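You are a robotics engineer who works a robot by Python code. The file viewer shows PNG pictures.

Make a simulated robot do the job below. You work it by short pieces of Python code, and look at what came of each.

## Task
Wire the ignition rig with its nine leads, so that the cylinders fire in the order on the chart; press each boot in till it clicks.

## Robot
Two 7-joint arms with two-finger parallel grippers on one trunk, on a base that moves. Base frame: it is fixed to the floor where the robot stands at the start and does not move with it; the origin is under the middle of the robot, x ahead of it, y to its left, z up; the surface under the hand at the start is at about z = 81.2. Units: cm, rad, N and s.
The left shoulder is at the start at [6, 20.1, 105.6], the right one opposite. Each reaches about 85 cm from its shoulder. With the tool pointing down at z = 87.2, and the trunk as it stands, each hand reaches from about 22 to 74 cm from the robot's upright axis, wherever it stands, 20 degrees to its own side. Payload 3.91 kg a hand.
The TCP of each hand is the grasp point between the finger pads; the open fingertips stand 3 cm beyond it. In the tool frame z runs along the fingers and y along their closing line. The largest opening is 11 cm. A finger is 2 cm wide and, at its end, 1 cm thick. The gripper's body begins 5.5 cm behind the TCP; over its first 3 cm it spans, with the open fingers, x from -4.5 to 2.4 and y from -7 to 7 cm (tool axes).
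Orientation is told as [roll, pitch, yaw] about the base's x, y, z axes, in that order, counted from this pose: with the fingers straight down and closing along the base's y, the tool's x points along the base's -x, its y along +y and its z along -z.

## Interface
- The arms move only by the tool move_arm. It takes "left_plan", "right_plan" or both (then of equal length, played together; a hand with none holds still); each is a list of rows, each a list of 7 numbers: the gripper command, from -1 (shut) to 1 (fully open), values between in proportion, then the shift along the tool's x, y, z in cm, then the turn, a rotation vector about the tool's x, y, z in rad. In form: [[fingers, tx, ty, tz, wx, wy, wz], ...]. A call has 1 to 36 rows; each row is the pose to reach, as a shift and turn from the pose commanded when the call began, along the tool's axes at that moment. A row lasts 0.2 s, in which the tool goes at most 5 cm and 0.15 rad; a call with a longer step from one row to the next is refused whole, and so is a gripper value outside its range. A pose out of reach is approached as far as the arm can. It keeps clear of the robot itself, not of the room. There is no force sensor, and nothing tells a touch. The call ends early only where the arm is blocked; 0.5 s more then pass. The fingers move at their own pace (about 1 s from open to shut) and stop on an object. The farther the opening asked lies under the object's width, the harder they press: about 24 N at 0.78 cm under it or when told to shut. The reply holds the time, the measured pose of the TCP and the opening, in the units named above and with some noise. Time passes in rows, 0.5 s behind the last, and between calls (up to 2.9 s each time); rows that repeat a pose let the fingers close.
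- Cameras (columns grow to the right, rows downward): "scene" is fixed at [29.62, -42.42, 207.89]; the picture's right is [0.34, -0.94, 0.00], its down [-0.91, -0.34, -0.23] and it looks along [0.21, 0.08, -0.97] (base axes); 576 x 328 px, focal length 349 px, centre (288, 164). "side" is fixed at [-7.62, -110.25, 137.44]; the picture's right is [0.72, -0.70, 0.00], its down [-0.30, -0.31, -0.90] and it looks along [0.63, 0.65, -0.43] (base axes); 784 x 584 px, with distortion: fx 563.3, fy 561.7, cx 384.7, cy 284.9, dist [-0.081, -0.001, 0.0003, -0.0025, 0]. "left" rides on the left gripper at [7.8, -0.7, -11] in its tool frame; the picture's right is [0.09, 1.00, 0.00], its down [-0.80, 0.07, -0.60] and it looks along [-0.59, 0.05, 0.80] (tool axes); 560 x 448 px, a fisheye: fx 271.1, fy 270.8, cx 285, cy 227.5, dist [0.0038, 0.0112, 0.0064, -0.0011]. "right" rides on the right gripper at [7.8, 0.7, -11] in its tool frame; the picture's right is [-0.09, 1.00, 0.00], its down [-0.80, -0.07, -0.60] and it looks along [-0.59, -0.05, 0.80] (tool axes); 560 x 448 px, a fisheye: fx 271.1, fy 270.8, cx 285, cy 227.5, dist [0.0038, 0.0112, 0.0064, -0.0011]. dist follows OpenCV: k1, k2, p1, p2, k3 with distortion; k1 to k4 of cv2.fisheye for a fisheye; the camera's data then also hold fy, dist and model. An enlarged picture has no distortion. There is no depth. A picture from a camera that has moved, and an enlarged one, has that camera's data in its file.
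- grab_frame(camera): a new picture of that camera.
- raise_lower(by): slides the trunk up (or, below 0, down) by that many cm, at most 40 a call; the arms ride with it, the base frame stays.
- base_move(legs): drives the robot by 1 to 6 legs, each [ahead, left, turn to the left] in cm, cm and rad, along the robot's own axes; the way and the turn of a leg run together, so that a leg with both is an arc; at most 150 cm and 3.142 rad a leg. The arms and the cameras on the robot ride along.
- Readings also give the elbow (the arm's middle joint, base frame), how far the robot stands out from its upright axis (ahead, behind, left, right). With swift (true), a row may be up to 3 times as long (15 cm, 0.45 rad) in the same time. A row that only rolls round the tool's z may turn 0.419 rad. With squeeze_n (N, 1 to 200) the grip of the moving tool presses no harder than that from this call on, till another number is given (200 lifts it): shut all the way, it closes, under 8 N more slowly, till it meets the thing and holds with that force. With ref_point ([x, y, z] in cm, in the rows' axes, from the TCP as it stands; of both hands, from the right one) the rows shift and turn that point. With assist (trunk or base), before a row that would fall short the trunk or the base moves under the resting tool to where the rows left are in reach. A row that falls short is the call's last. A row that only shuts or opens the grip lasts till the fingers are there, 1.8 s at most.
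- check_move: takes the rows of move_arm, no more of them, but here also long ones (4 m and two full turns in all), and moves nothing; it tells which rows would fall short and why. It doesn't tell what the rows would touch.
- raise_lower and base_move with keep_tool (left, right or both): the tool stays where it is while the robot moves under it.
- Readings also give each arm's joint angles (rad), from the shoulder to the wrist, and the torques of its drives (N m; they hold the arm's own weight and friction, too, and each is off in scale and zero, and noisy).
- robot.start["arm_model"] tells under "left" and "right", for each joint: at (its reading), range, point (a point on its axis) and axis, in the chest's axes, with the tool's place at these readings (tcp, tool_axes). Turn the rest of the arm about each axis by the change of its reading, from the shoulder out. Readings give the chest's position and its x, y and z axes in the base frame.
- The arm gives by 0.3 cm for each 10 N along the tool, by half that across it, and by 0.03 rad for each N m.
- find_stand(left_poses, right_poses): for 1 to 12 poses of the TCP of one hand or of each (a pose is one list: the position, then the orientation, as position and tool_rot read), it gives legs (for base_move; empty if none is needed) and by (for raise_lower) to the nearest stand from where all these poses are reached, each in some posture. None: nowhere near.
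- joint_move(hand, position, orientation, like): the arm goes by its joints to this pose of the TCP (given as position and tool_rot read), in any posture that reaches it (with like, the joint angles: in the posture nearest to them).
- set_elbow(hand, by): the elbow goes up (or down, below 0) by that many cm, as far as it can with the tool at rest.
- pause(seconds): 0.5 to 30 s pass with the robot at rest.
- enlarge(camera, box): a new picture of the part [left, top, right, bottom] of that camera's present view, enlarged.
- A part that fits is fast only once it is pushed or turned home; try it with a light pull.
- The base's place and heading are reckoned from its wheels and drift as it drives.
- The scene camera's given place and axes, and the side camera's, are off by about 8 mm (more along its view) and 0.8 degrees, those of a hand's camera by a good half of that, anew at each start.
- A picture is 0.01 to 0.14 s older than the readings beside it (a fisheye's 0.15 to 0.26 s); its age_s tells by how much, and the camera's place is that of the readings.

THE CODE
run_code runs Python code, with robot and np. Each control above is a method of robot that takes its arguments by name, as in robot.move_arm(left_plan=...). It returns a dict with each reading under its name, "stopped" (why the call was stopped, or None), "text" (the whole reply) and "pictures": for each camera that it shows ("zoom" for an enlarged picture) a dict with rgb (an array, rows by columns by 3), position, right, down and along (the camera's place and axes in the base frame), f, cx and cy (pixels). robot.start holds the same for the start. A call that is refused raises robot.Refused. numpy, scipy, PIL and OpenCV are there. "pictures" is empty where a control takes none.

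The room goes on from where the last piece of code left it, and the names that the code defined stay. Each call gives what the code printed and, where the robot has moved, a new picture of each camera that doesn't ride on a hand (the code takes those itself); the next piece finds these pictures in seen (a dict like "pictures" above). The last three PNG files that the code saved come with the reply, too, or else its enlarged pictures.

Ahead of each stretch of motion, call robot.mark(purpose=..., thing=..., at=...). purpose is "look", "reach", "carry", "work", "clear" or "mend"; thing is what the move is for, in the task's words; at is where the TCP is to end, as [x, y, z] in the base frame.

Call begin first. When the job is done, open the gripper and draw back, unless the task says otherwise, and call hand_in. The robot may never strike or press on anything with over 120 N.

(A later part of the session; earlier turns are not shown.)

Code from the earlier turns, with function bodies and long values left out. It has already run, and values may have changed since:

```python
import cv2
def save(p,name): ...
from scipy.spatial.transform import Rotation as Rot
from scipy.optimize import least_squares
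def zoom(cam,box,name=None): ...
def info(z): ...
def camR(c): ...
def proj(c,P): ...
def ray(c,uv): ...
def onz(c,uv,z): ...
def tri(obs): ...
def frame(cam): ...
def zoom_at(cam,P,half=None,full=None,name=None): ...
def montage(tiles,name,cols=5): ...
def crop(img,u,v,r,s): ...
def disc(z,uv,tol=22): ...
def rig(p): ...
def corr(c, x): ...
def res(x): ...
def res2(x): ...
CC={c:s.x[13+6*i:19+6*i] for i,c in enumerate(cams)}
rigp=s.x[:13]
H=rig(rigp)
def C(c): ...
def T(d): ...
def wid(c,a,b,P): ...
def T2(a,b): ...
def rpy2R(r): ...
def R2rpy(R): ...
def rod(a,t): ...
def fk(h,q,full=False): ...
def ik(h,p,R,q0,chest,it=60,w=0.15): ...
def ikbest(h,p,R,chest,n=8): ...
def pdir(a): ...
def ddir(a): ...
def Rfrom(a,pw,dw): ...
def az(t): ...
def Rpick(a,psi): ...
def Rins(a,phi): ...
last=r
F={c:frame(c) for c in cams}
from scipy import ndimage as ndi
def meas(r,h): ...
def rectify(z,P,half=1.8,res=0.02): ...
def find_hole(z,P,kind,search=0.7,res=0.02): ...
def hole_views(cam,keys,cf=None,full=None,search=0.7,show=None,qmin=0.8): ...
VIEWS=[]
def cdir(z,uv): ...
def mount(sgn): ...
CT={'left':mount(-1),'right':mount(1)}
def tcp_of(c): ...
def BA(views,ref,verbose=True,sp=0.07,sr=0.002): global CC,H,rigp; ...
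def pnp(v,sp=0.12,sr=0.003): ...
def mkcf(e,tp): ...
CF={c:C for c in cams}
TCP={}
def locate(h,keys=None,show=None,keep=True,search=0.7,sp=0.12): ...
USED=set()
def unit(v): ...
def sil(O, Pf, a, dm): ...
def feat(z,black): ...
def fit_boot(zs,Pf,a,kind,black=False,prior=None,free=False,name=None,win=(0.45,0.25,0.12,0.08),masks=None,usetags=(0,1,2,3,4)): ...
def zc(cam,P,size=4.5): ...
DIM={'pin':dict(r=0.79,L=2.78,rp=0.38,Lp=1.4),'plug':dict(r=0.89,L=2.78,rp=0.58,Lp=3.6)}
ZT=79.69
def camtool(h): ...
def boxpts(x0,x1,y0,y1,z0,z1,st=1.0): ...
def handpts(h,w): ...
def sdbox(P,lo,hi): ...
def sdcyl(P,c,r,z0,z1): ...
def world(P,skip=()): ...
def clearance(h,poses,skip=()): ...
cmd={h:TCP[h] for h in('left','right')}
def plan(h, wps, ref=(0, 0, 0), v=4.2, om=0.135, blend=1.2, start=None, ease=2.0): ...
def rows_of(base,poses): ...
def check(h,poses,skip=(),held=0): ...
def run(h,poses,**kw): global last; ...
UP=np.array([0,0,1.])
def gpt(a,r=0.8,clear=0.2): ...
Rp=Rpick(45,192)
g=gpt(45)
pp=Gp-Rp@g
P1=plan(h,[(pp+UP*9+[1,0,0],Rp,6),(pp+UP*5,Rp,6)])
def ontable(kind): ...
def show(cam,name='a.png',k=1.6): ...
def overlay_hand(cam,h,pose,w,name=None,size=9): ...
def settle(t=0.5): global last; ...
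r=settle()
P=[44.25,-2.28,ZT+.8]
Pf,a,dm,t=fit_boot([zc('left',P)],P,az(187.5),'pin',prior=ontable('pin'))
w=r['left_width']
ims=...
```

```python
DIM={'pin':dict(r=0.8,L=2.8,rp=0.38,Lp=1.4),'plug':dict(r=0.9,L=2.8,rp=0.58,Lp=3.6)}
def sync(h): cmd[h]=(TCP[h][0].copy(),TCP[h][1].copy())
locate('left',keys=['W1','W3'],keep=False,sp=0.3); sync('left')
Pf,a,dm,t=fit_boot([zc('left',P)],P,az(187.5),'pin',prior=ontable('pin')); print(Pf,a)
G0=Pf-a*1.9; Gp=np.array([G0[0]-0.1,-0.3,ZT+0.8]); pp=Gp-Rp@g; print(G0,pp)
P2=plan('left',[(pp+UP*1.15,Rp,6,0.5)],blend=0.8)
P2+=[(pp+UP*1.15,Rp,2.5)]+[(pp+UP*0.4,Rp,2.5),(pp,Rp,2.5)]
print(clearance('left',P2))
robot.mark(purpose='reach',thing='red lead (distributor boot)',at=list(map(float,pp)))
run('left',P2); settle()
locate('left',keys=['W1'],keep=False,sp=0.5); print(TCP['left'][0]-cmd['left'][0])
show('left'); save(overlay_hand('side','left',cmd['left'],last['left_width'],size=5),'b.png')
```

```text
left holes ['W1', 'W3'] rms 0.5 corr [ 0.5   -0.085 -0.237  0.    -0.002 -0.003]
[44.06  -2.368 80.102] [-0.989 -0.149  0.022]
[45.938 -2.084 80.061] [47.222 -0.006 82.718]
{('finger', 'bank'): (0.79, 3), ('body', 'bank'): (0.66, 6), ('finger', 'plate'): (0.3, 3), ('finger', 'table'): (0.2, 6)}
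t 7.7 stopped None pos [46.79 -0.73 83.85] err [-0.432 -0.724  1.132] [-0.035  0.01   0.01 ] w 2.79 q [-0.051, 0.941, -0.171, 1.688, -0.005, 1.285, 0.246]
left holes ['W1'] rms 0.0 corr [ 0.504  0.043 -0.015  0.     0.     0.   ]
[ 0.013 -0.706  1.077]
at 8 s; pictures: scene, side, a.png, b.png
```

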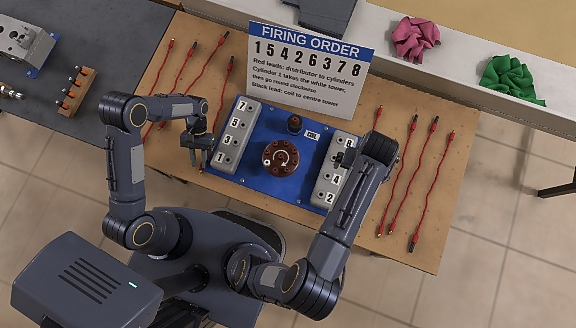

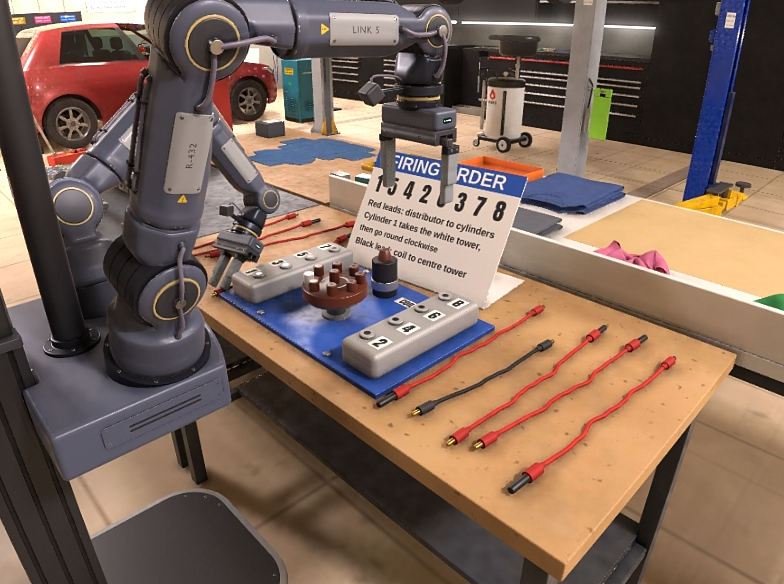

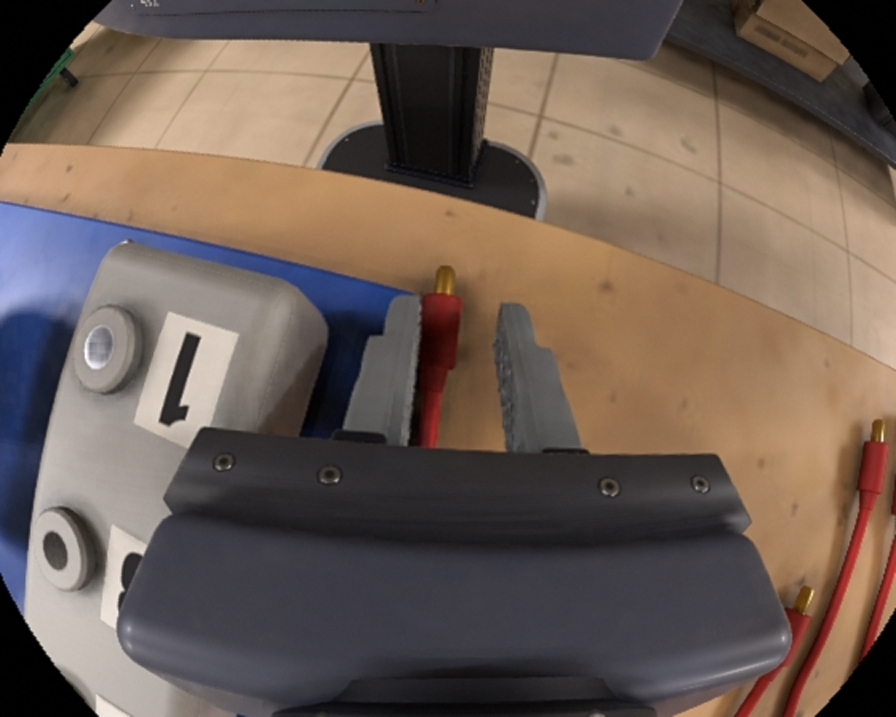

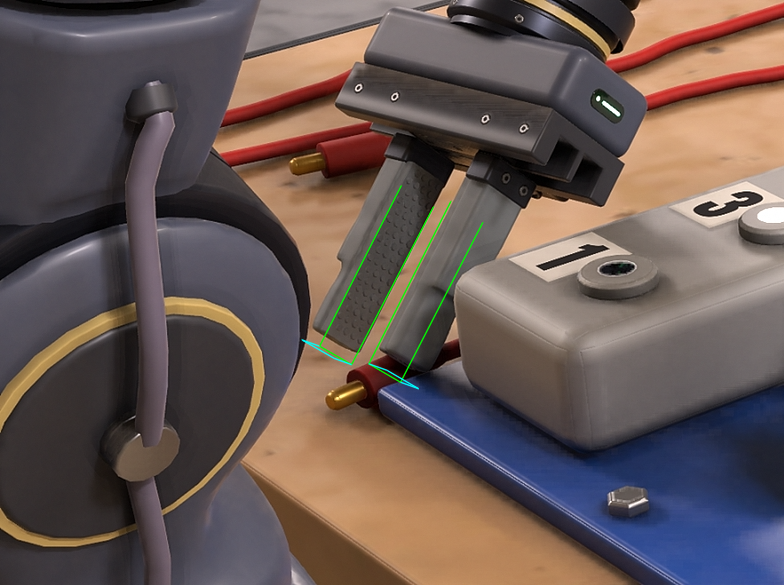

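```python
print(last['text'])
v=locate('left',keys=['W1','W3'],keep=False,sp=0.5,show='b.png',search=1.0); locate('right',keep=False)
P=[44.1,-2.35,80.45]
zs=[zc('left',P),zc('side',P),zc('scene',P),zc('right',P)]
Pf,a,dm,t=fit_boot(zs[:3],P,az(188),'pin',name='c.png'); print(Pf,a)
ims=[]
for z in zs:
    c=proj(z,np.array(P)+[1.5,-0.5,0.7])[0]; px=z['f']/((np.array(P)-z['position'])@z['along']); ims.append(crop(z['rgb'],c[0],c[1],3.2*px,250/(3.2*px)))
montage([i[:498,:498] for i in ims],'a.png',2)
print(TCP['left'][0]+TCP['left'][1]@[-1,-1.4,3],TCP['left'][0]+TCP['left'][1]@[-1,-2.3,3])
```

```text
time: 8.3
left_position: [46.79, -0.72, 83.83]
left_tool_rot: [-0.053, 0.804, 0.179]
left_width: 2.79
left_joint angles: [-0.047, 0.941, -0.169, 1.686, -0.003, 1.286, 0.241]
left_joint torques: [2.12, -3.34, -4.35, -0.67, -3.29, -3.91, 0.36]
left_elbow: [45.52, 8.14, 124.88]
right_position: [54.34, -53.2, 115.7]
right_tool_rot: [0.002, 0.001, -0.001]
right_width: 11.02
right_joint angles: [-0.031, 0.152, -0.162, 1.4, -0.323, 1.548, -0.127]
right_joint torques: [-3.01, -12.74, 3.4, -5.9, -0.02, 0.07, -0.05]
right_elbow: [23.45, -48.85, 136.93]
trunk travel left (down, up): [-50.0, 9.0]
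robot x, y, heading: [11.89, -17.8, -0.001]
stands out: [54.1, 28.7, 31.4, 42.7]
chest position: [12.45, -17.75, 105.58]
chest axes: [[1.0, -0.002, -0.0009], [0.002, 1.0, 0.002], [0.0009, -0.002, 1.0]]
left holes ['W1', 'W3'] rms 0.3 corr [ 0.548 -0.097 -0.156  0.    -0.003 -0.002]
right holes ['T0', 'T45', 'T90', 'T135', 'T180', 'T225', 'T270', 'T315', 'TC', 'COIL', 'W1', 'W2', 'W3', 'W4', 'W5', 'W6', 'W7', 'W8'] rms 0.3 corr [ 0.096 -0.127 -0.044  0.001  0.002  0.   ]
[44.179 -2.281 80.523] [-0.987 -0.161  0.013]
[46.166 -2.644 80.913] [46.36  -3.522 80.949]
at 8 s; pictures: b.png, c.png, a.png
```

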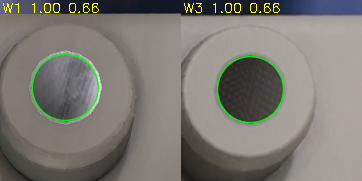

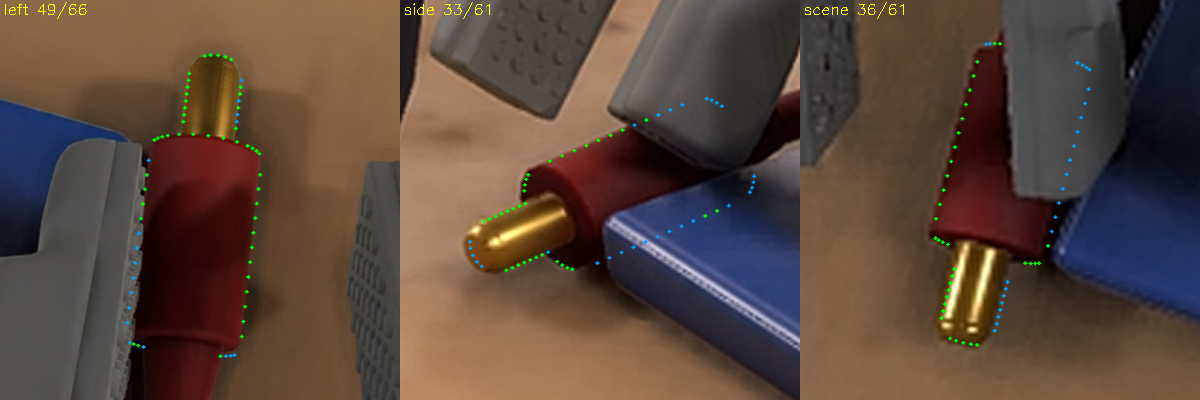

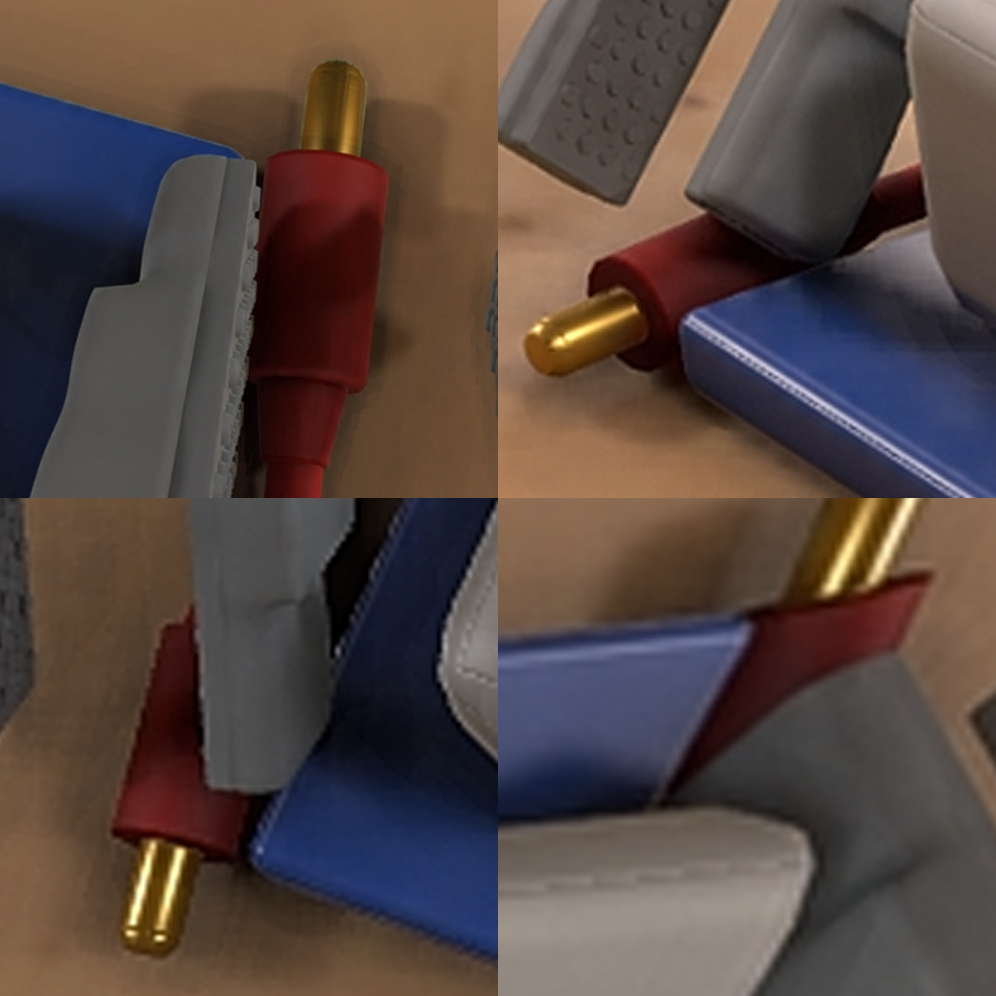

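```python
G0=np.array([44.18,-2.28,ZT+0.8])-az(189)*1.7; Rq=Rpick(45,196); low=np.array([-1,0,3.])
def at_corner(G,R,zc_): return np.array([G[0],G[1],zc_])-R@low
q1=at_corner(G0,Rq,80.82); q2=at_corner(G0+[-0.1,2.1,0],Rp,80.85)
P3=[(pp+[0,-0.6,1.3],Rp,2.6),(q1+UP*0.1,Rq,2.6),(q1,Rq,2.6),(q1,Rq,2.6)]
print(clearance('left',P3))
robot.mark(purpose='mend',thing='red lead (distributor boot)',at=list(map(float,q2)))
run('left',P3); settle(); print(last['left_joint torques'])
locate('left',keys=['W1','W3'],keep=False,sp=0.5,search=1.0); print(TCP['left'][0]-cmd['left'][0],TCP['left'][0]+TCP['left'][1]@low)
def views(P,cs,name='a.png',size=3.2,px_=500,cols=3):
    ims=[]
    for cname in cs:
        z=zc(cname,P,max(4.5,size*1.1)); c=proj(z,P)[0]; px=z['f']/((np.array(P)-z['position'])@z['along']); ims.append(cv2.resize(crop(z['rgb'],c[0],c[1],size*px,px_/2/(size*px)),(px_,px_)))
    montage(ims,name,cols)
views(G0,['left','side','scene'])
```

```text
{('finger', 'plate'): (0.08, 3), ('body', 'bank'): (-0.04, 3), ('finger', 'table'): (1.13, 3), ('finger', 'bank'): (0.81, 1)}
t 9.6 stopped None pos [46.62 -1.25 83.97] err [-0.598  0.374  0.322] [0.007 0.01  0.002] w 2.35 q [-0.072, 0.929, -0.182, 1.709, 0.021, 1.262, 0.316]
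[-10.18, -5.63, 4.08, -1.18, 1.49, -1.88, -0.08]
left holes ['W1', 'W3'] rms 0.3 corr [ 0.517 -0.008 -0.208  0.    -0.002 -0.002]
[-0.108  0.345  0.174] [45.722 -1.651 81.006]
at 10 s; pictures: scene, side, a.png
```

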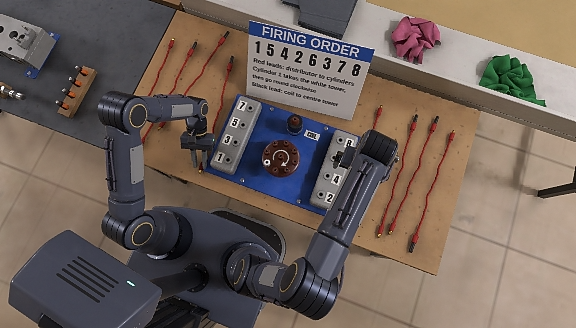

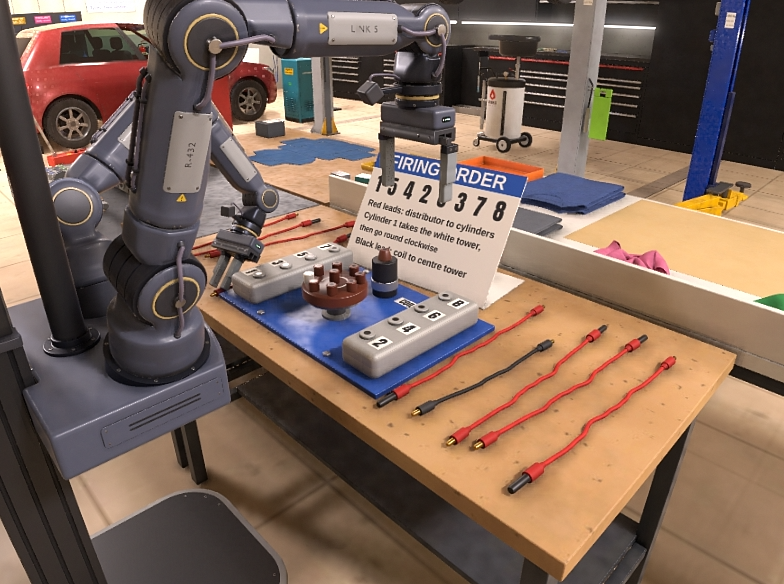

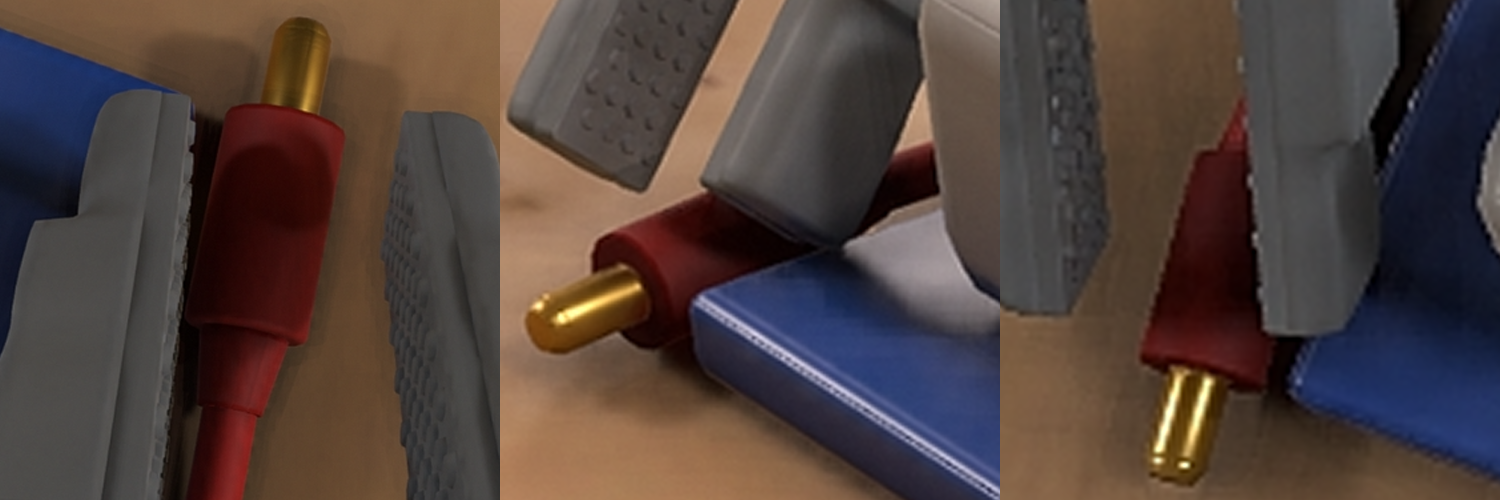

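```python
locate('right',keep=False)
Pl=np.array([70,-36,80.8])
tiles=[]
for zq in (80.7,80.9,81.1):
    row=[]
    for cname in ('side','scene'):
        z=zc(cname,Pl,6); im,n=rectify(z,[70,-36,zq],half=4.5,res=0.025); row.append(im.mean(2))
    a_,b_=[(x-x.mean())/x.std() for x in row]; tiles.append(np.clip(np.stack([a_,b_,b_],2)*50+128,0,255).astype(np.uint8))
def zscan(P,cs,zs_,half=1.2):
    Zs=[zc(c,P,5) for c in cs]; out=[]
    for zq in zs_:
        ims=[ndi.gaussian_filter(rectify(z,[P[0],P[1],zq],half=half,res=0.03)[0].mean(2),1.5) for z in Zs]; ims=[(x-x.mean())/x.std() for x in ims]; out.append((ims[0]*ims[1]).mean())
    i=int(np.argmax(out)); return round(zs_[i],2),round(out[i],2)
print('plate label',zscan([69.7,-34.8,80.8],['side','scene'],np.arange(80,81.6,0.03),1.8),zscan([69.7,-34.5,80.8],['side','right'],np.arange(80,81.6,0.03),1.2))
print('label W2',zscan([50,-50.3,86.2],['side','right'],np.arange(85.5,87,0.03),1.6))
for P_ in([41.2,-61.4,79.7],[40.8,-56.3,79.7],[43.2,-64.8,79.7]): print('table',zscan(P_,['side','right'],np.arange(79,80.6,0.03),0.9))
z=zc('side',[44.2,-55.2,80.5],3); im=z['rgb'].copy()
for zq in(79.69,80.69,80.89):
    X=np.array([[-13,-20,0],[-13,-26,0],[-8,-26,0]])@rod([0,0,1],rigp[2]).T+[rigp[0],rigp[1],zq]; cv2.polylines(im,[(proj(z,X)*16).astype(np.int32)],False,(0,255,0),1,cv2.LINE_AA,4)
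c=proj(z,[44.2,-55.2,80.5])[0]; save(crop(im,c[0],c[1],100,4),'b.png'); montage(tiles,'a.png')
```

```text
right holes ['T0', 'T45', 'T90', 'T135', 'T180', 'T225', 'T270', 'T315', 'TC', 'COIL', 'W1', 'W2', 'W3', 'W4', 'W5', 'W6', 'W7', 'W8'] rms 0.4 corr [ 0.273 -0.103 -0.106  0.002 -0.001  0.   ]
plate label (np.float64(80.93), np.float64(0.99)) (np.float64(80.93), np.float64(0.81))
label W2 (np.float64(86.13), np.float64(0.99))
table (np.float64(79.69), np.float64(1.0))
table (np.float64(79.69), np.float64(0.99))
table (np.float64(79.63), np.float64(0.85))
at 10 s; pictures: b.png, a.png
```

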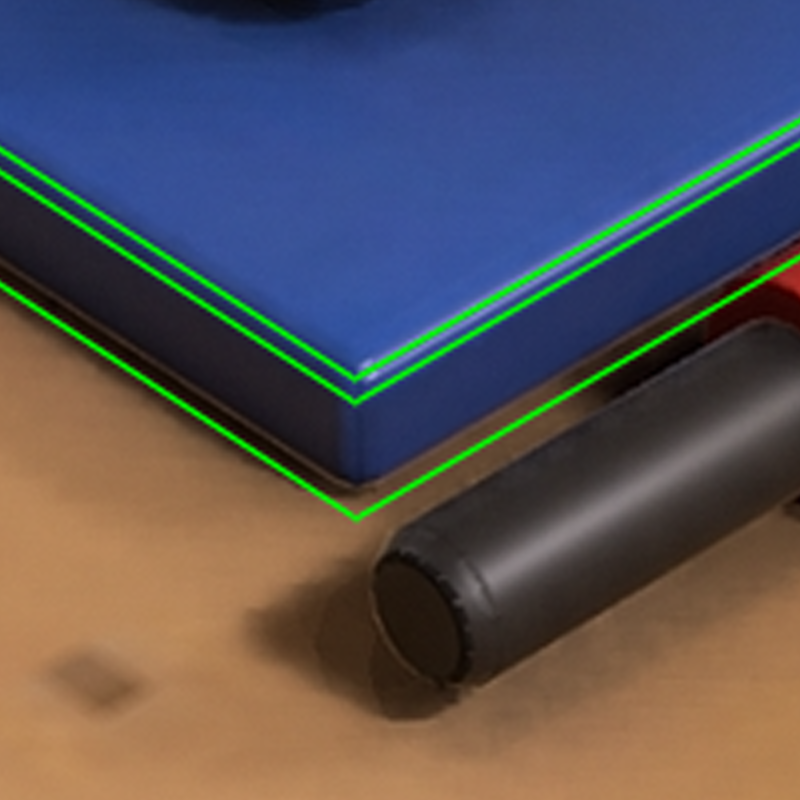

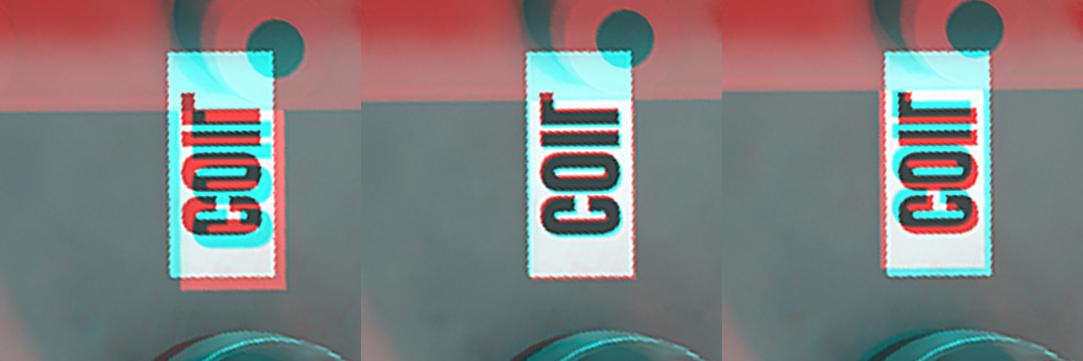

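```python
import inspect
_w=world
def world(P,skip=()):
    d=_w(P,skip); Q=(P-[rigp[0],rigp[1],0])@rod([0,0,1],rigp[2]); d['plate']=sdbox(Q,[-13,-26,ZT],[20,26,ZT+1.22]); return d
P=[44.15,-2.15,80.49]; Pf,a,dm,t=fit_boot([zc('left',P),zc('side',P)],P,az(189),'pin',prior=ontable('pin'),name='b.png'); print(Pf,a,np.degrees(np.arctan2(a[1],a[0]))%360)
Rq=Rpick(50,189); Gq=Pf+a*1.12; qa=at_corner(Gq,Rq,80.1); print(Gq)
P4=plan('left',[(q1+[0,0.3,0.9],cmd['left'][1],2.6,0.4),(qa+UP*1.6+[0,0.1,0],Rq,2.0,0.5),(qa+UP*0.8,Rq,2.0,0.3)],blend=0.6)
print(len(P4),clearance('left',P4),clearance('left',[(qa,Rq,2.0),(qa,Rq,0.76)]))
```

```text
[44.144 -2.137 80.524] [-0.99  -0.14   0.021] 188.0728084601626
[43.035 -2.295 80.548]
5 {('finger', 'plate'): (0.54, 0), ('finger', 'bank'): (0.99, 1), ('body', 'bank'): (-1.04, 4), ('finger', 'table'): (1.21, 4)} {('finger', 'table'): (0.41, 1), ('finger', 'plate'): (0.22, 0), ('finger', 'bank'): (1.03, 0), ('body', 'bank'): (-1.3, 1)}
at 10 s; pictures: b.png
```

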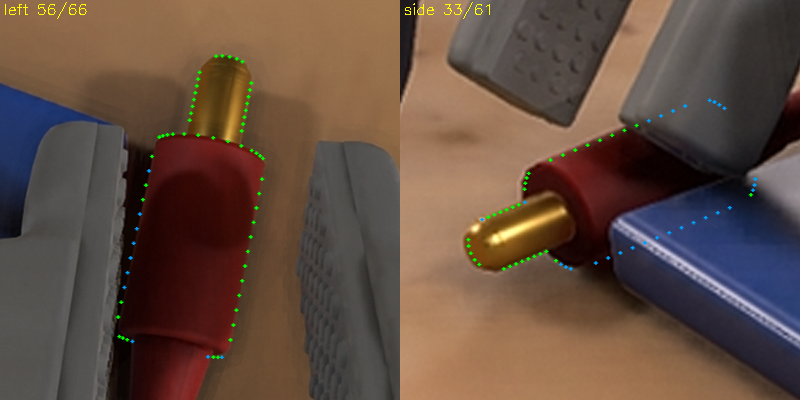

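```python
for al,ps,adv in[(65,189,0.9),(70,188,0.85),(70,188,0.8),(75,188,0.75)]:
    Rq=Rpick(al,ps); Gq=Pf+a*adv; qa=at_corner(Gq,Rq,80.05); print(al,ps,clearance('left',[(qa,Rq,2.0),(qa,Rq,0.76)]))
```

```text
65 189 {('finger', 'table'): (0.36, 1), ('finger', 'plate'): (0.27, 0), ('finger', 'bank'): (1.02, 0), ('body', 'bank'): (0.07, 0)}
70 188 {('finger', 'table'): (0.36, 1), ('finger', 'plate'): (0.33, 0), ('finger', 'bank'): (0.99, 0), ('body', 'bank'): (0.64, 0)}
70 188 {('finger', 'table'): (0.36, 1), ('finger', 'plate'): (0.28, 0), ('finger', 'bank'): (0.99, 0), ('body', 'bank'): (0.64, 0)}
75 188 {('finger', 'table'): (0.36, 1), ('finger', 'plate'): (0.3, 0), ('finger', 'bank'): (1.04, 0), ('body', 'bank'): (1.15, 0)}
at 10 s; pictures: none, as the robot has not moved
```

```python
Rq=Rpick(70,188); Gq=Pf+a*0.85; qa=at_corner(Gq,Rq,80.05)
P4=plan('left',[(q1+[0,0.4,1.2],cmd['left'][1],2.6,0.4),(qa+UP*2.0,Rq,2.0,0.8),(qa+UP*1.2,Rq,2.0,0.3)],blend=0.6,ref=low)
print(len(P4),clearance('left',P4))
robot.mark(purpose='mend',thing='red lead (distributor boot)',at=list(map(float,qa)))
run('left',P4); settle(); print(last['left_joint torques'])
locate('left',keys=['W1','W3','T135','T90','T180'],sp=0.5,search=1.0); print(TCP['left'][0]-cmd['left'][0],TCP['left'][0]+TCP['left'][1]@low,Rot.from_matrix(TCP['left'][1]@cmd['left'][1].T).as_rotvec())
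views(Gq,['left','side','scene'])
```

```text
7 {('finger', 'plate'): (0.68, 0), ('finger', 'bank'): (1.03, 6), ('body', 'bank'): (0.2, 0)}
t 12.9 stopped None pos [42.61 -2.48 84.45] err [-0.778 -0.235  0.039] [ 0.002  0.007 -0.001] w 1.97 q [-0.297, 0.691, -0.234, 2.135, -0.155, 0.719, 0.428]
[-5.87, -7.08, 1.5, -1.42, 0.15, 0.46, -0.06]
left holes [] rms 0.0 corr [0. 0. 0. 0. 0. 0.]
[-0.696 -0.117 -0.068] [42.585 -2.365 81.182] [ 0.003  0.007 -0.001]
at 13 s; pictures: scene, side, a.png
```

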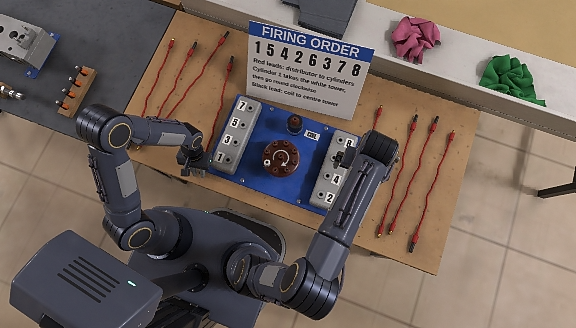

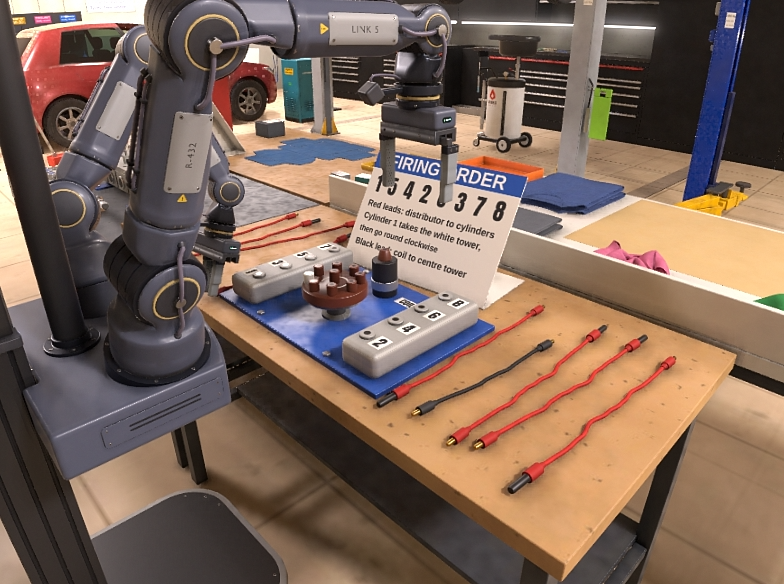

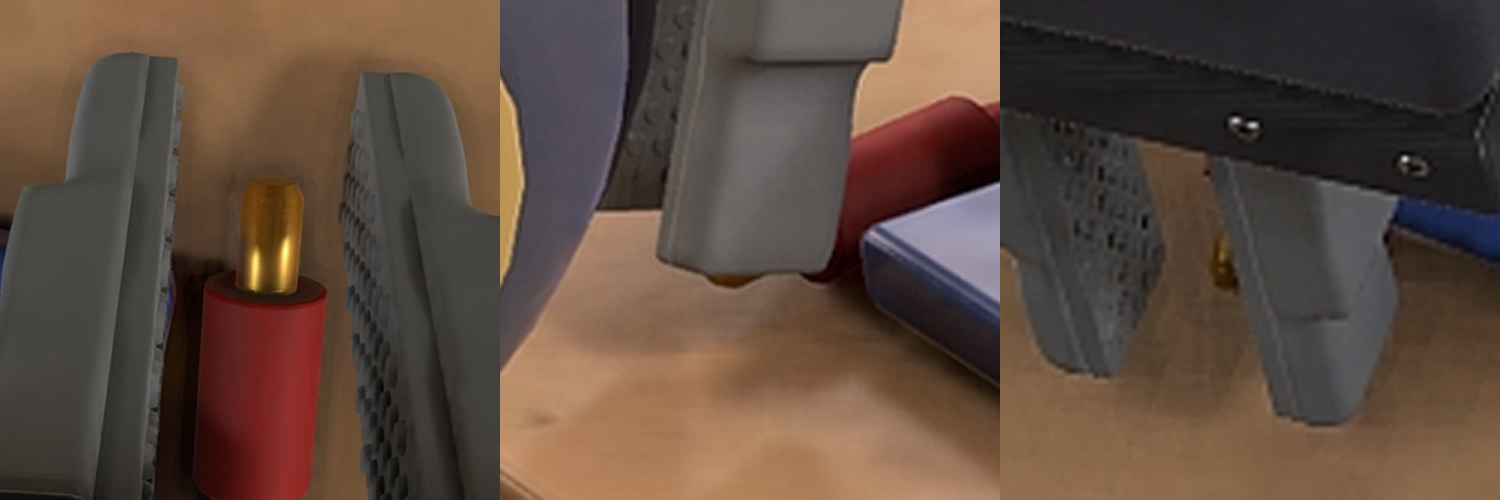

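```python
PfL,aL=Pf.copy(),a.copy()
z=zc('left',PfL+[-0.7,0,0]); P1_,a1,dm,t=fit_boot([z],PfL+[-0.7,-0.1,0],aL,'pin',prior=lambda P,a:np.array([a[2]/0.02]),name='b.png'); print('seen',P1_,a1,'known',PfL,aL,'offset',PfL-P1_)
off=PfL-P1_; pose=(TCP['left'][0]+off,TCP['left'][1]); print(pose[0]-cmd['left'][0],pose[0]+pose[1]@low)
ims=[overlay_hand('side','left',pose,last['left_width'],size=4),overlay_hand('scene','left',pose,last['left_width'],size=4)]
montage([crop(ims[0],392,330,130,2.5),crop(ims[1],288,180,100,3.25)],'a.png')
```

```text
seen [43.812 -1.917 80.215] [-0.989 -0.147 -0.017] known [44.144 -2.137 80.524] [-0.99  -0.14   0.021] offset [ 0.332 -0.22   0.309]
[-0.364 -0.337  0.241] [42.917 -2.585 81.492]
at 13 s; pictures: b.png, a.png
```

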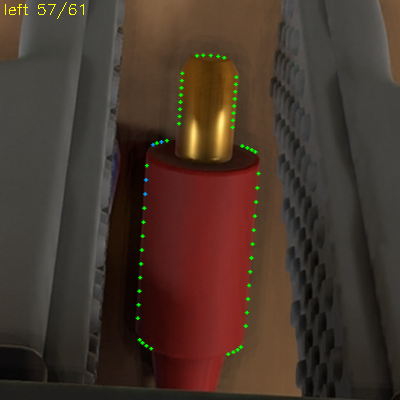

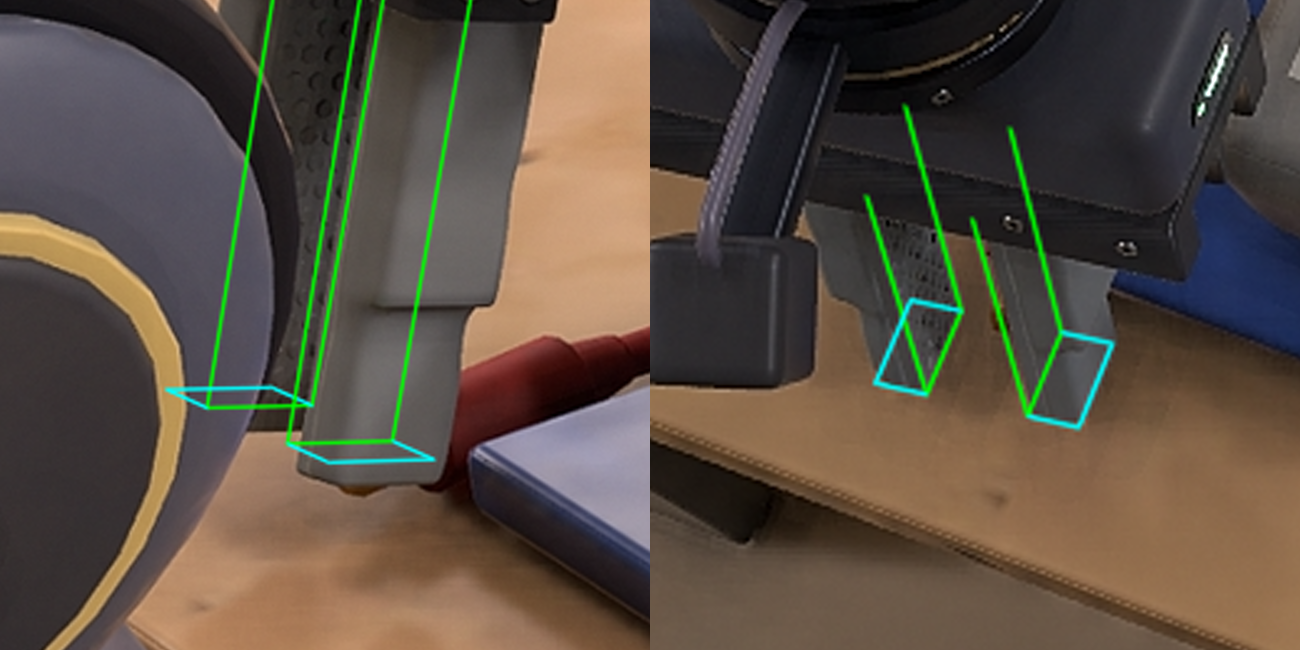

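```python
cz=zc('left',P1_); O=cz['position']; Pq=O+(P1_-O)*(O[2]-80.63)/(O[2]-P1_[2])
p,R=TCP['left']; print('face in tool',R.T@(Pq-p),'axis',R.T@a1,'wanted',Rq.T@(PfL-(qa+UP*1.0)))
off=PfL-[0,0,0.03]-Pq; pose=(p+off,R); print(off,pose[0]-cmd['left'][0],pose[0]+R@low)
ims=[overlay_hand('side','left',pose,last['left_width'],size=4),overlay_hand('scene','left',pose,last['left_width'],size=4),overlay_hand('left','left',TCP['left'],last['left_width'],size=4)]
montage([crop(ims[0],392,330,130,2.15),crop(ims[1],288,180,100,2.8),ims[2]],'a.png')
```

```text
face in tool [-2.275  0.246  3.117] axis [ 0.932 -0.009  0.364] wanted [-1.978  0.001  3.203]
[ 0.45  -0.177 -0.136] [-0.246 -0.294 -0.204] [43.035 -2.543 81.047]
at 13 s; pictures: a.png
```

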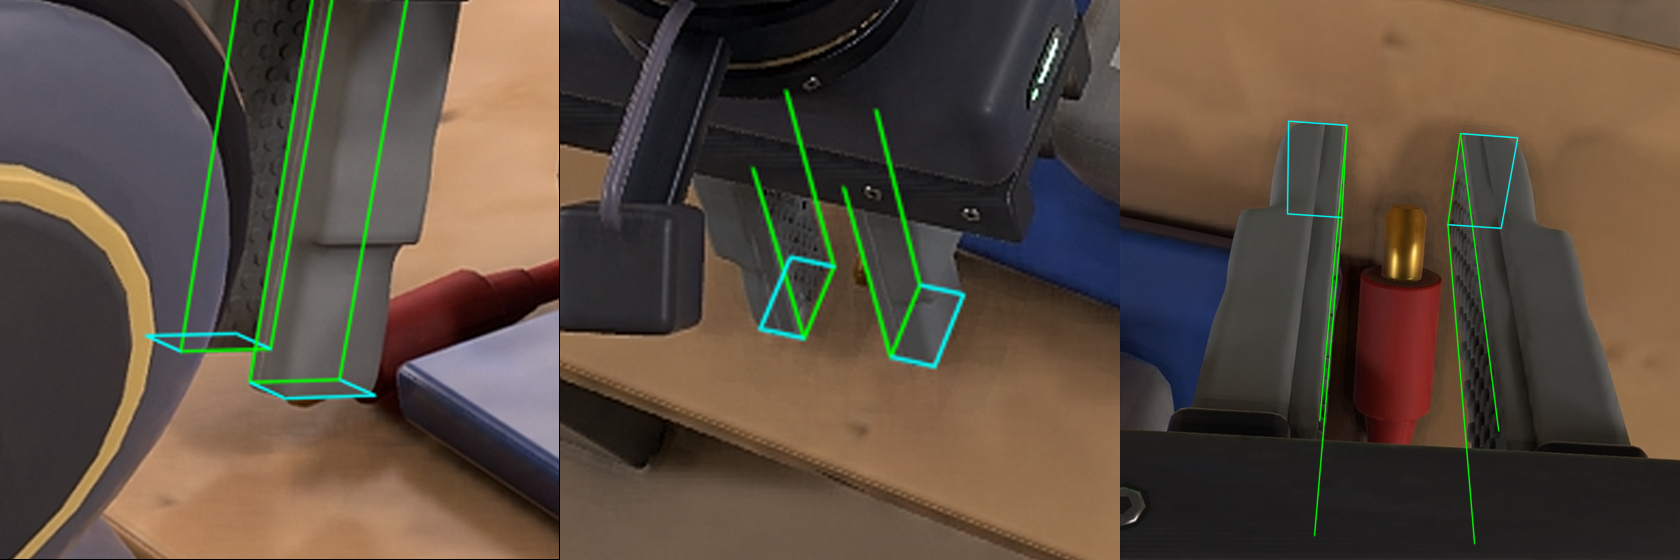

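```python
cmd['left']=pose
sh=np.array([-1.5,3.4,0]); Rp=Rpick(45,186); g=gpt(45,0.8,0.25); Gp=PfL-aL*1.85+sh; Gp[2]=ZT+0.8; pp=Gp-Rp@g
P5=[(qa+UP*0.4,Rq,2.0),(qa,Rq,2.0),(qa,Rq,0.0)]
P5+=[(qa+sh*t+UP*u,Rq,0.0) for t,u in[(0.15,0.25),(0.5,0.35),(0.85,0.25),(1,0.05)]]+[(qa+sh+UP*0.05,Rq,2.8)]
P5+=plan('left',[(qa+sh+UP*1.2,Rq,2.8,0.6),(pp+UP*1.5,Rp,3.0)],start=(qa+sh+UP*0.05,Rq,2.8),ref=low,blend=0.6)
print(clearance('left',[(p,R,max(w,.76)) for p,R,w in P5]),clearance('left',[(pp,Rp,3)]))
robot.mark(purpose='mend',thing='red lead (distributor boot)',at=list(map(float,pp+UP*1.5)))
run('left',P5); settle()
locate('left',keys=['W1','W3'],sp=0.5,search=1.0); print(TCP['left'][0]-cmd['left'][0])
views(Gp,['left','side','scene'],size=4.5)
```

```text
{('finger', 'table'): (0.36, 2), ('finger', 'plate'): (0.33, 1), ('finger', 'bank'): (0.99, 1), ('body', 'bank'): (0.64, 1)} {('finger', 'table'): (0.25, 0)}
t 18.3 stopped None pos [45.13  1.87 84.51] err [-0.752  0.2    0.242] [ 0.002 -0.003  0.002] w 2.94 q [-0.08, 0.892, -0.209, 1.756, -0.096, 1.271, 0.202]
left holes [] rms 0.0 corr [0. 0. 0. 0. 0. 0.]
[-0.65   0.098  0.199]
at 19 s; pictures: scene, side, a.png
```

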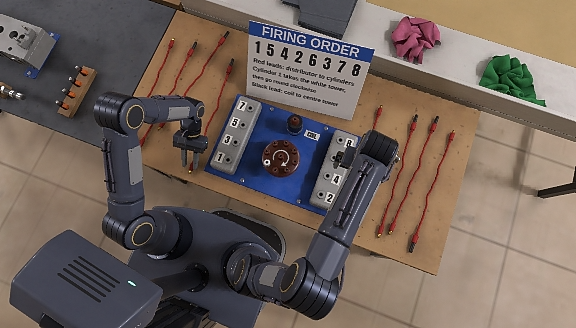

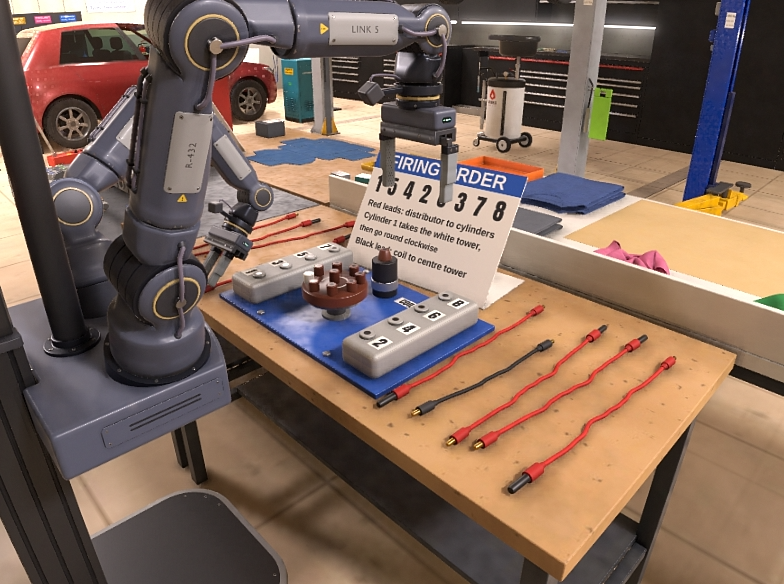

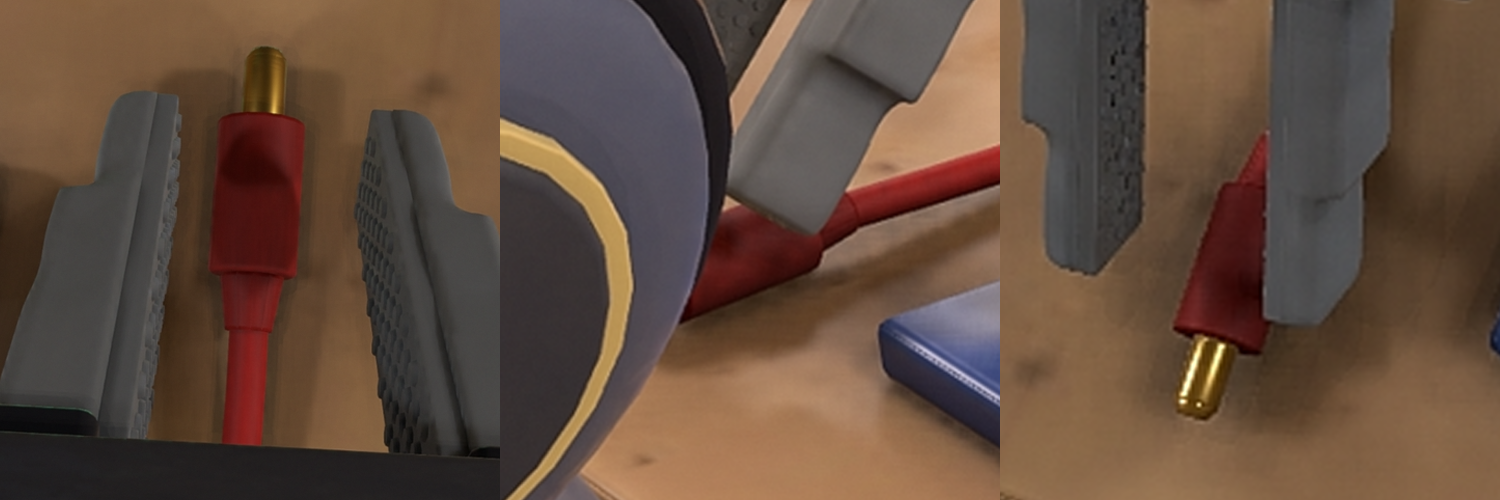

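```python
BIAS={'left':np.array([0.52,-0.05,-0.2]),'right':np.array([0.1,-0.08,-0.08])}
def pnp(v,sp=0.3,sr=0.004):
    c=corr(v['c'],CC[v['cam']]); tp=tcp_of(v['c'])[0]; e0=np.r_[BIAS[v['cam']],0,0,0]
    if not v['obs']: return e0,tp
    P=np.array([H[k] for k,_ in v['obs']]); D=np.array([d for _,d in v['obs']])
    def f(e):
        dR=Rot.from_rotvec(e[3:]).as_matrix(); pos=tp+e[:3]+dR@(c['position']-tp); q=(P-pos)@(camR(c)@dR.T).T; q/=np.linalg.norm(q,axis=1)[:,None]
        return np.r_[((q-D)/0.0004).ravel(),(e-e0)/np.array([sp]*3+[sr]*3)]
    s=least_squares(f,e0,loss='soft_l1',f_scale=2); v['rms']=np.sqrt((s.fun[:-6]**2).sum()/len(P)); return s.x,tp
def locate(h,keys=None,show=None,keep=True,search=0.7,sp=0.3):
    full=frame(h); F[h]=full; CF[h]=mkcf(np.r_[BIAS[h],0,0,0],tcp_of(full)[0])
    v,t=hole_views(h,keys if keys is not None else [k for k in H if k not in USED],cf=CF[h],full=full,show=show,search=search)
    e,tp=pnp(v,sp=sp); CF[h]=mkcf(e,tp); p,R=tcp_of(full); TCP[h]=(p+e[:3],Rot.from_rotvec(e[3:]).as_matrix()@R)
    if len(v['obs'])>=2 and v['rms']<2:
        BIAS[h]=e[:3].copy()
        if keep: VIEWS.append(v)
    print(h,'holes',' '.join(k for k,_ in v['obs']),'| rms %.1f'%v.get('rms',0),'corr',e,'vs cmd',TCP[h][0]-cmd[h][0],Rot.from_matrix(TCP[h][1]@cmd[h][1].T).as_rotvec()); return v
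locate('left',keys=['W1','W3'],show='b.png')
P=PfL+sh
Pf,a,dm,t=fit_boot([zc('left',P)],P,az(186),'pin',prior=lambda P,a:np.array([(P[2]-ZT-.8)/0.003,a[2]/0.005]),free=True,name='c.png'); print(Pf,a,dm)
Pf2,a2,dm,t=fit_boot([zc('scene',P)],Pf,a,'pin',prior=lambda P,a:np.array([(P[2]-ZT-.8)/0.003,a[2]/0.005])); print(Pf2,a2)
ims=[overlay_hand('side','left',TCP['left'],last['left_width'],size=4),overlay_hand('scene','left',TCP['left'],last['left_width'],size=4)]
montage([crop(ims[0],392,330,130,2.15),crop(ims[1],288,180,100,2.8)],'a.png')
```

```text
left holes W1 | rms 0.0 corr [ 0.541 -0.088 -0.151 -0.    -0.     0.   ] vs cmd [-0.109  0.009  0.049] [ 0.001 -0.001  0.003]
[42.727  1.258 80.49 ] [-0.995 -0.102 -0.   ] {'r': np.float64(0.782297635413381), 'L': np.float64(2.741915605165143), 'rp': np.float64(0.356922160825801), 'Lp': np.float64(1.4121543480500571)}
[42.733  1.396 80.49 ] [-0.995 -0.096 -0.002]
at 19 s; pictures: b.png, c.png, a.png
```

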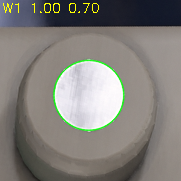

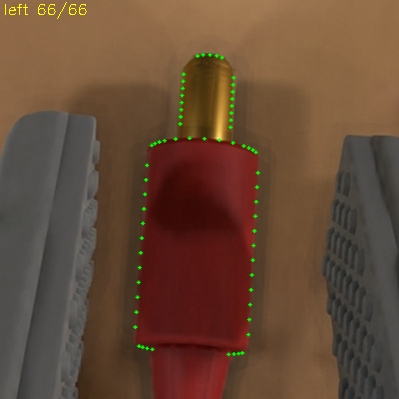

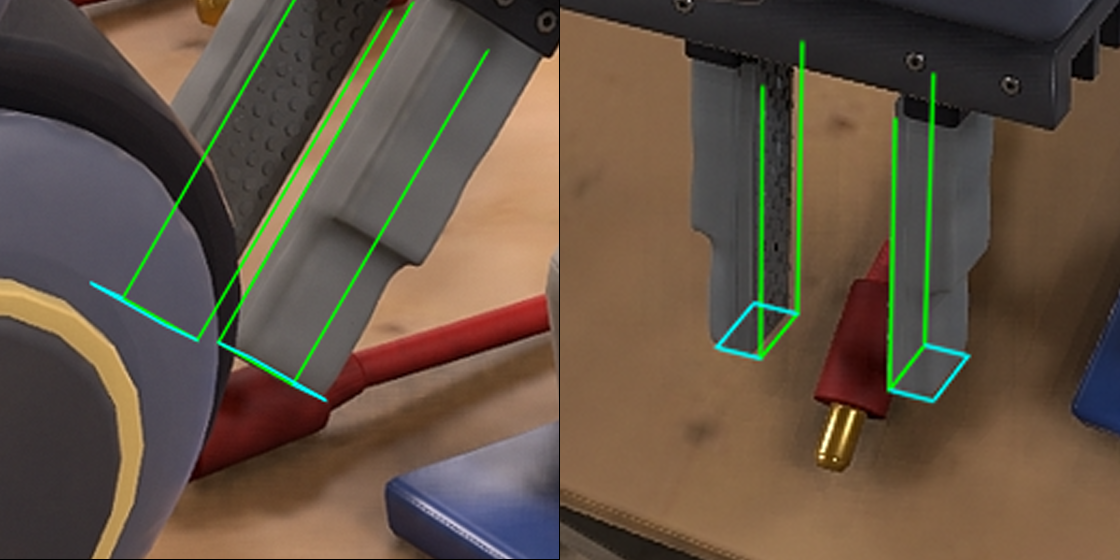

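```python
DIM={'pin':dict(r=0.782,L=2.745,rp=0.37,Lp=1.41),'plug':dict(r=0.885,L=2.745,rp=0.58,Lp=3.62)}
RAD={'pin':0.8,'plug':0.9}
def ontable(kind,z0=None): return lambda P,a: np.array([(P[2]-(z0 or ZT)-RAD[kind])/0.01,a[2]/0.01])
def psi_of(a): return float(np.degrees(np.arctan2(a[1],a[0])))
def pick_pose(Pf,a,kind,al,back=1.9,clear=0.22):
    R=Rpick(al,psi_of(a)); G=Pf-a*back; return G-R@gpt(al,RAD[kind],clear),R
sync('left'); pp,Rp=pick_pose(Pf,a,'pin',45)
P6=[(pp+UP*0.5,Rp,2.9),(pp,Rp,2.9),(pp,Rp,0)]
robot.mark(purpose='reach',thing='red lead (distributor boot)',at=list(map(float,pp)))
run('left',P6); settle(); print(last['left_width'],last['left_joint torques'])
locate('left',keys=['W1','W3'])
HELD={}
def held_fit(h,kind,guess=None,extra=(),black=False,name='c.png',zprior=None,sd=0.03):
    # the boot's pose in the tool frame, from the hand camera (and other cameras)
    p,R=TCP[h]; f0,a0=guess or HELD[h][:2]; P=p+R@f0; a=R@a0; w=last[h+'_width']; rr=RAD[kind]
    def pr(P_,a_):
        f=R.T@(P_-p); aa=R.T@a_; G=f-aa*1.9; G0=f0-a0*1.9; v=unit(G0-CT[h][0])
        return np.r_[G[1]/0.06,aa[1]/0.04,((G-G0)@v)/sd,(aa-a0)/0.1, zprior(P_,a_) if zprior else []]
    zs=[zc(h,P+a*(DIM[kind]['Lp']-2.8)/2,3.2 if kind=='pin' else 4.2)]+[zc(c,P) for c in extra]
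    def mask(X,tag):
        T=(X-p)@R; o=R.T@(zs[0]['position']-p); ok=np.ones(len(X),bool)
        for s in np.linspace(0,0.35,15):
            Y=T+(o-T)*s; ok&=~((np.abs(Y[:,0])<1.1)&(Y[:,2]<3.1)&(np.abs(Y[:,1])>w/2-0.12))
        return ok
    Pf,aa,dm,t=fit_boot(zs,P,a,kind,black=black,prior=pr,name=name,win=(0.3,0.15,0.08,0.06),masks=[mask]+[None]*len(extra))
    f=R.T@(Pf-p); aa=R.T@aa; print('held face',f,'axis',aa,'alpha %.1f'%np.degrees(np.arctan2(aa[0],aa[2])),'d',f-f0); return f,aa
f0=Rp.T@(Pf-pp); a0=Rp.T@a; print(f0,a0)
f,aa=held_fit('left','pin',(f0,a0),sd=0.15); HELD['left']=(f,aa,'pin')
views(pp+Rp@g,['left','side','scene'],size=3.5)
```

```text
t 20.4 stopped None pos [45.38  1.75 82.95] err [-0.644  0.154  0.211] [-0.001 -0.003 -0.004] w 1.44 q [-0.07, 0.934, -0.208, 1.737, -0.101, 1.248, 0.192]
1.44 [-7.31, -9.92, 1.37, -1.51, 0.12, 0.93, -0.06]
left holes  | rms 0.0 corr [ 0.52 -0.05 -0.2   0.    0.    0.  ] vs cmd [-0.093  0.186  0.018] [-0.002 -0.001 -0.004]
[ 0.753 -0.     3.934] [ 0.707 -0.     0.707]
held face [0.655 0.014 3.982] axis [ 0.708 -0.     0.706] alpha 45.1 d [-0.098  0.014  0.048]
at 21 s; pictures: scene, side, c.png, a.png
```

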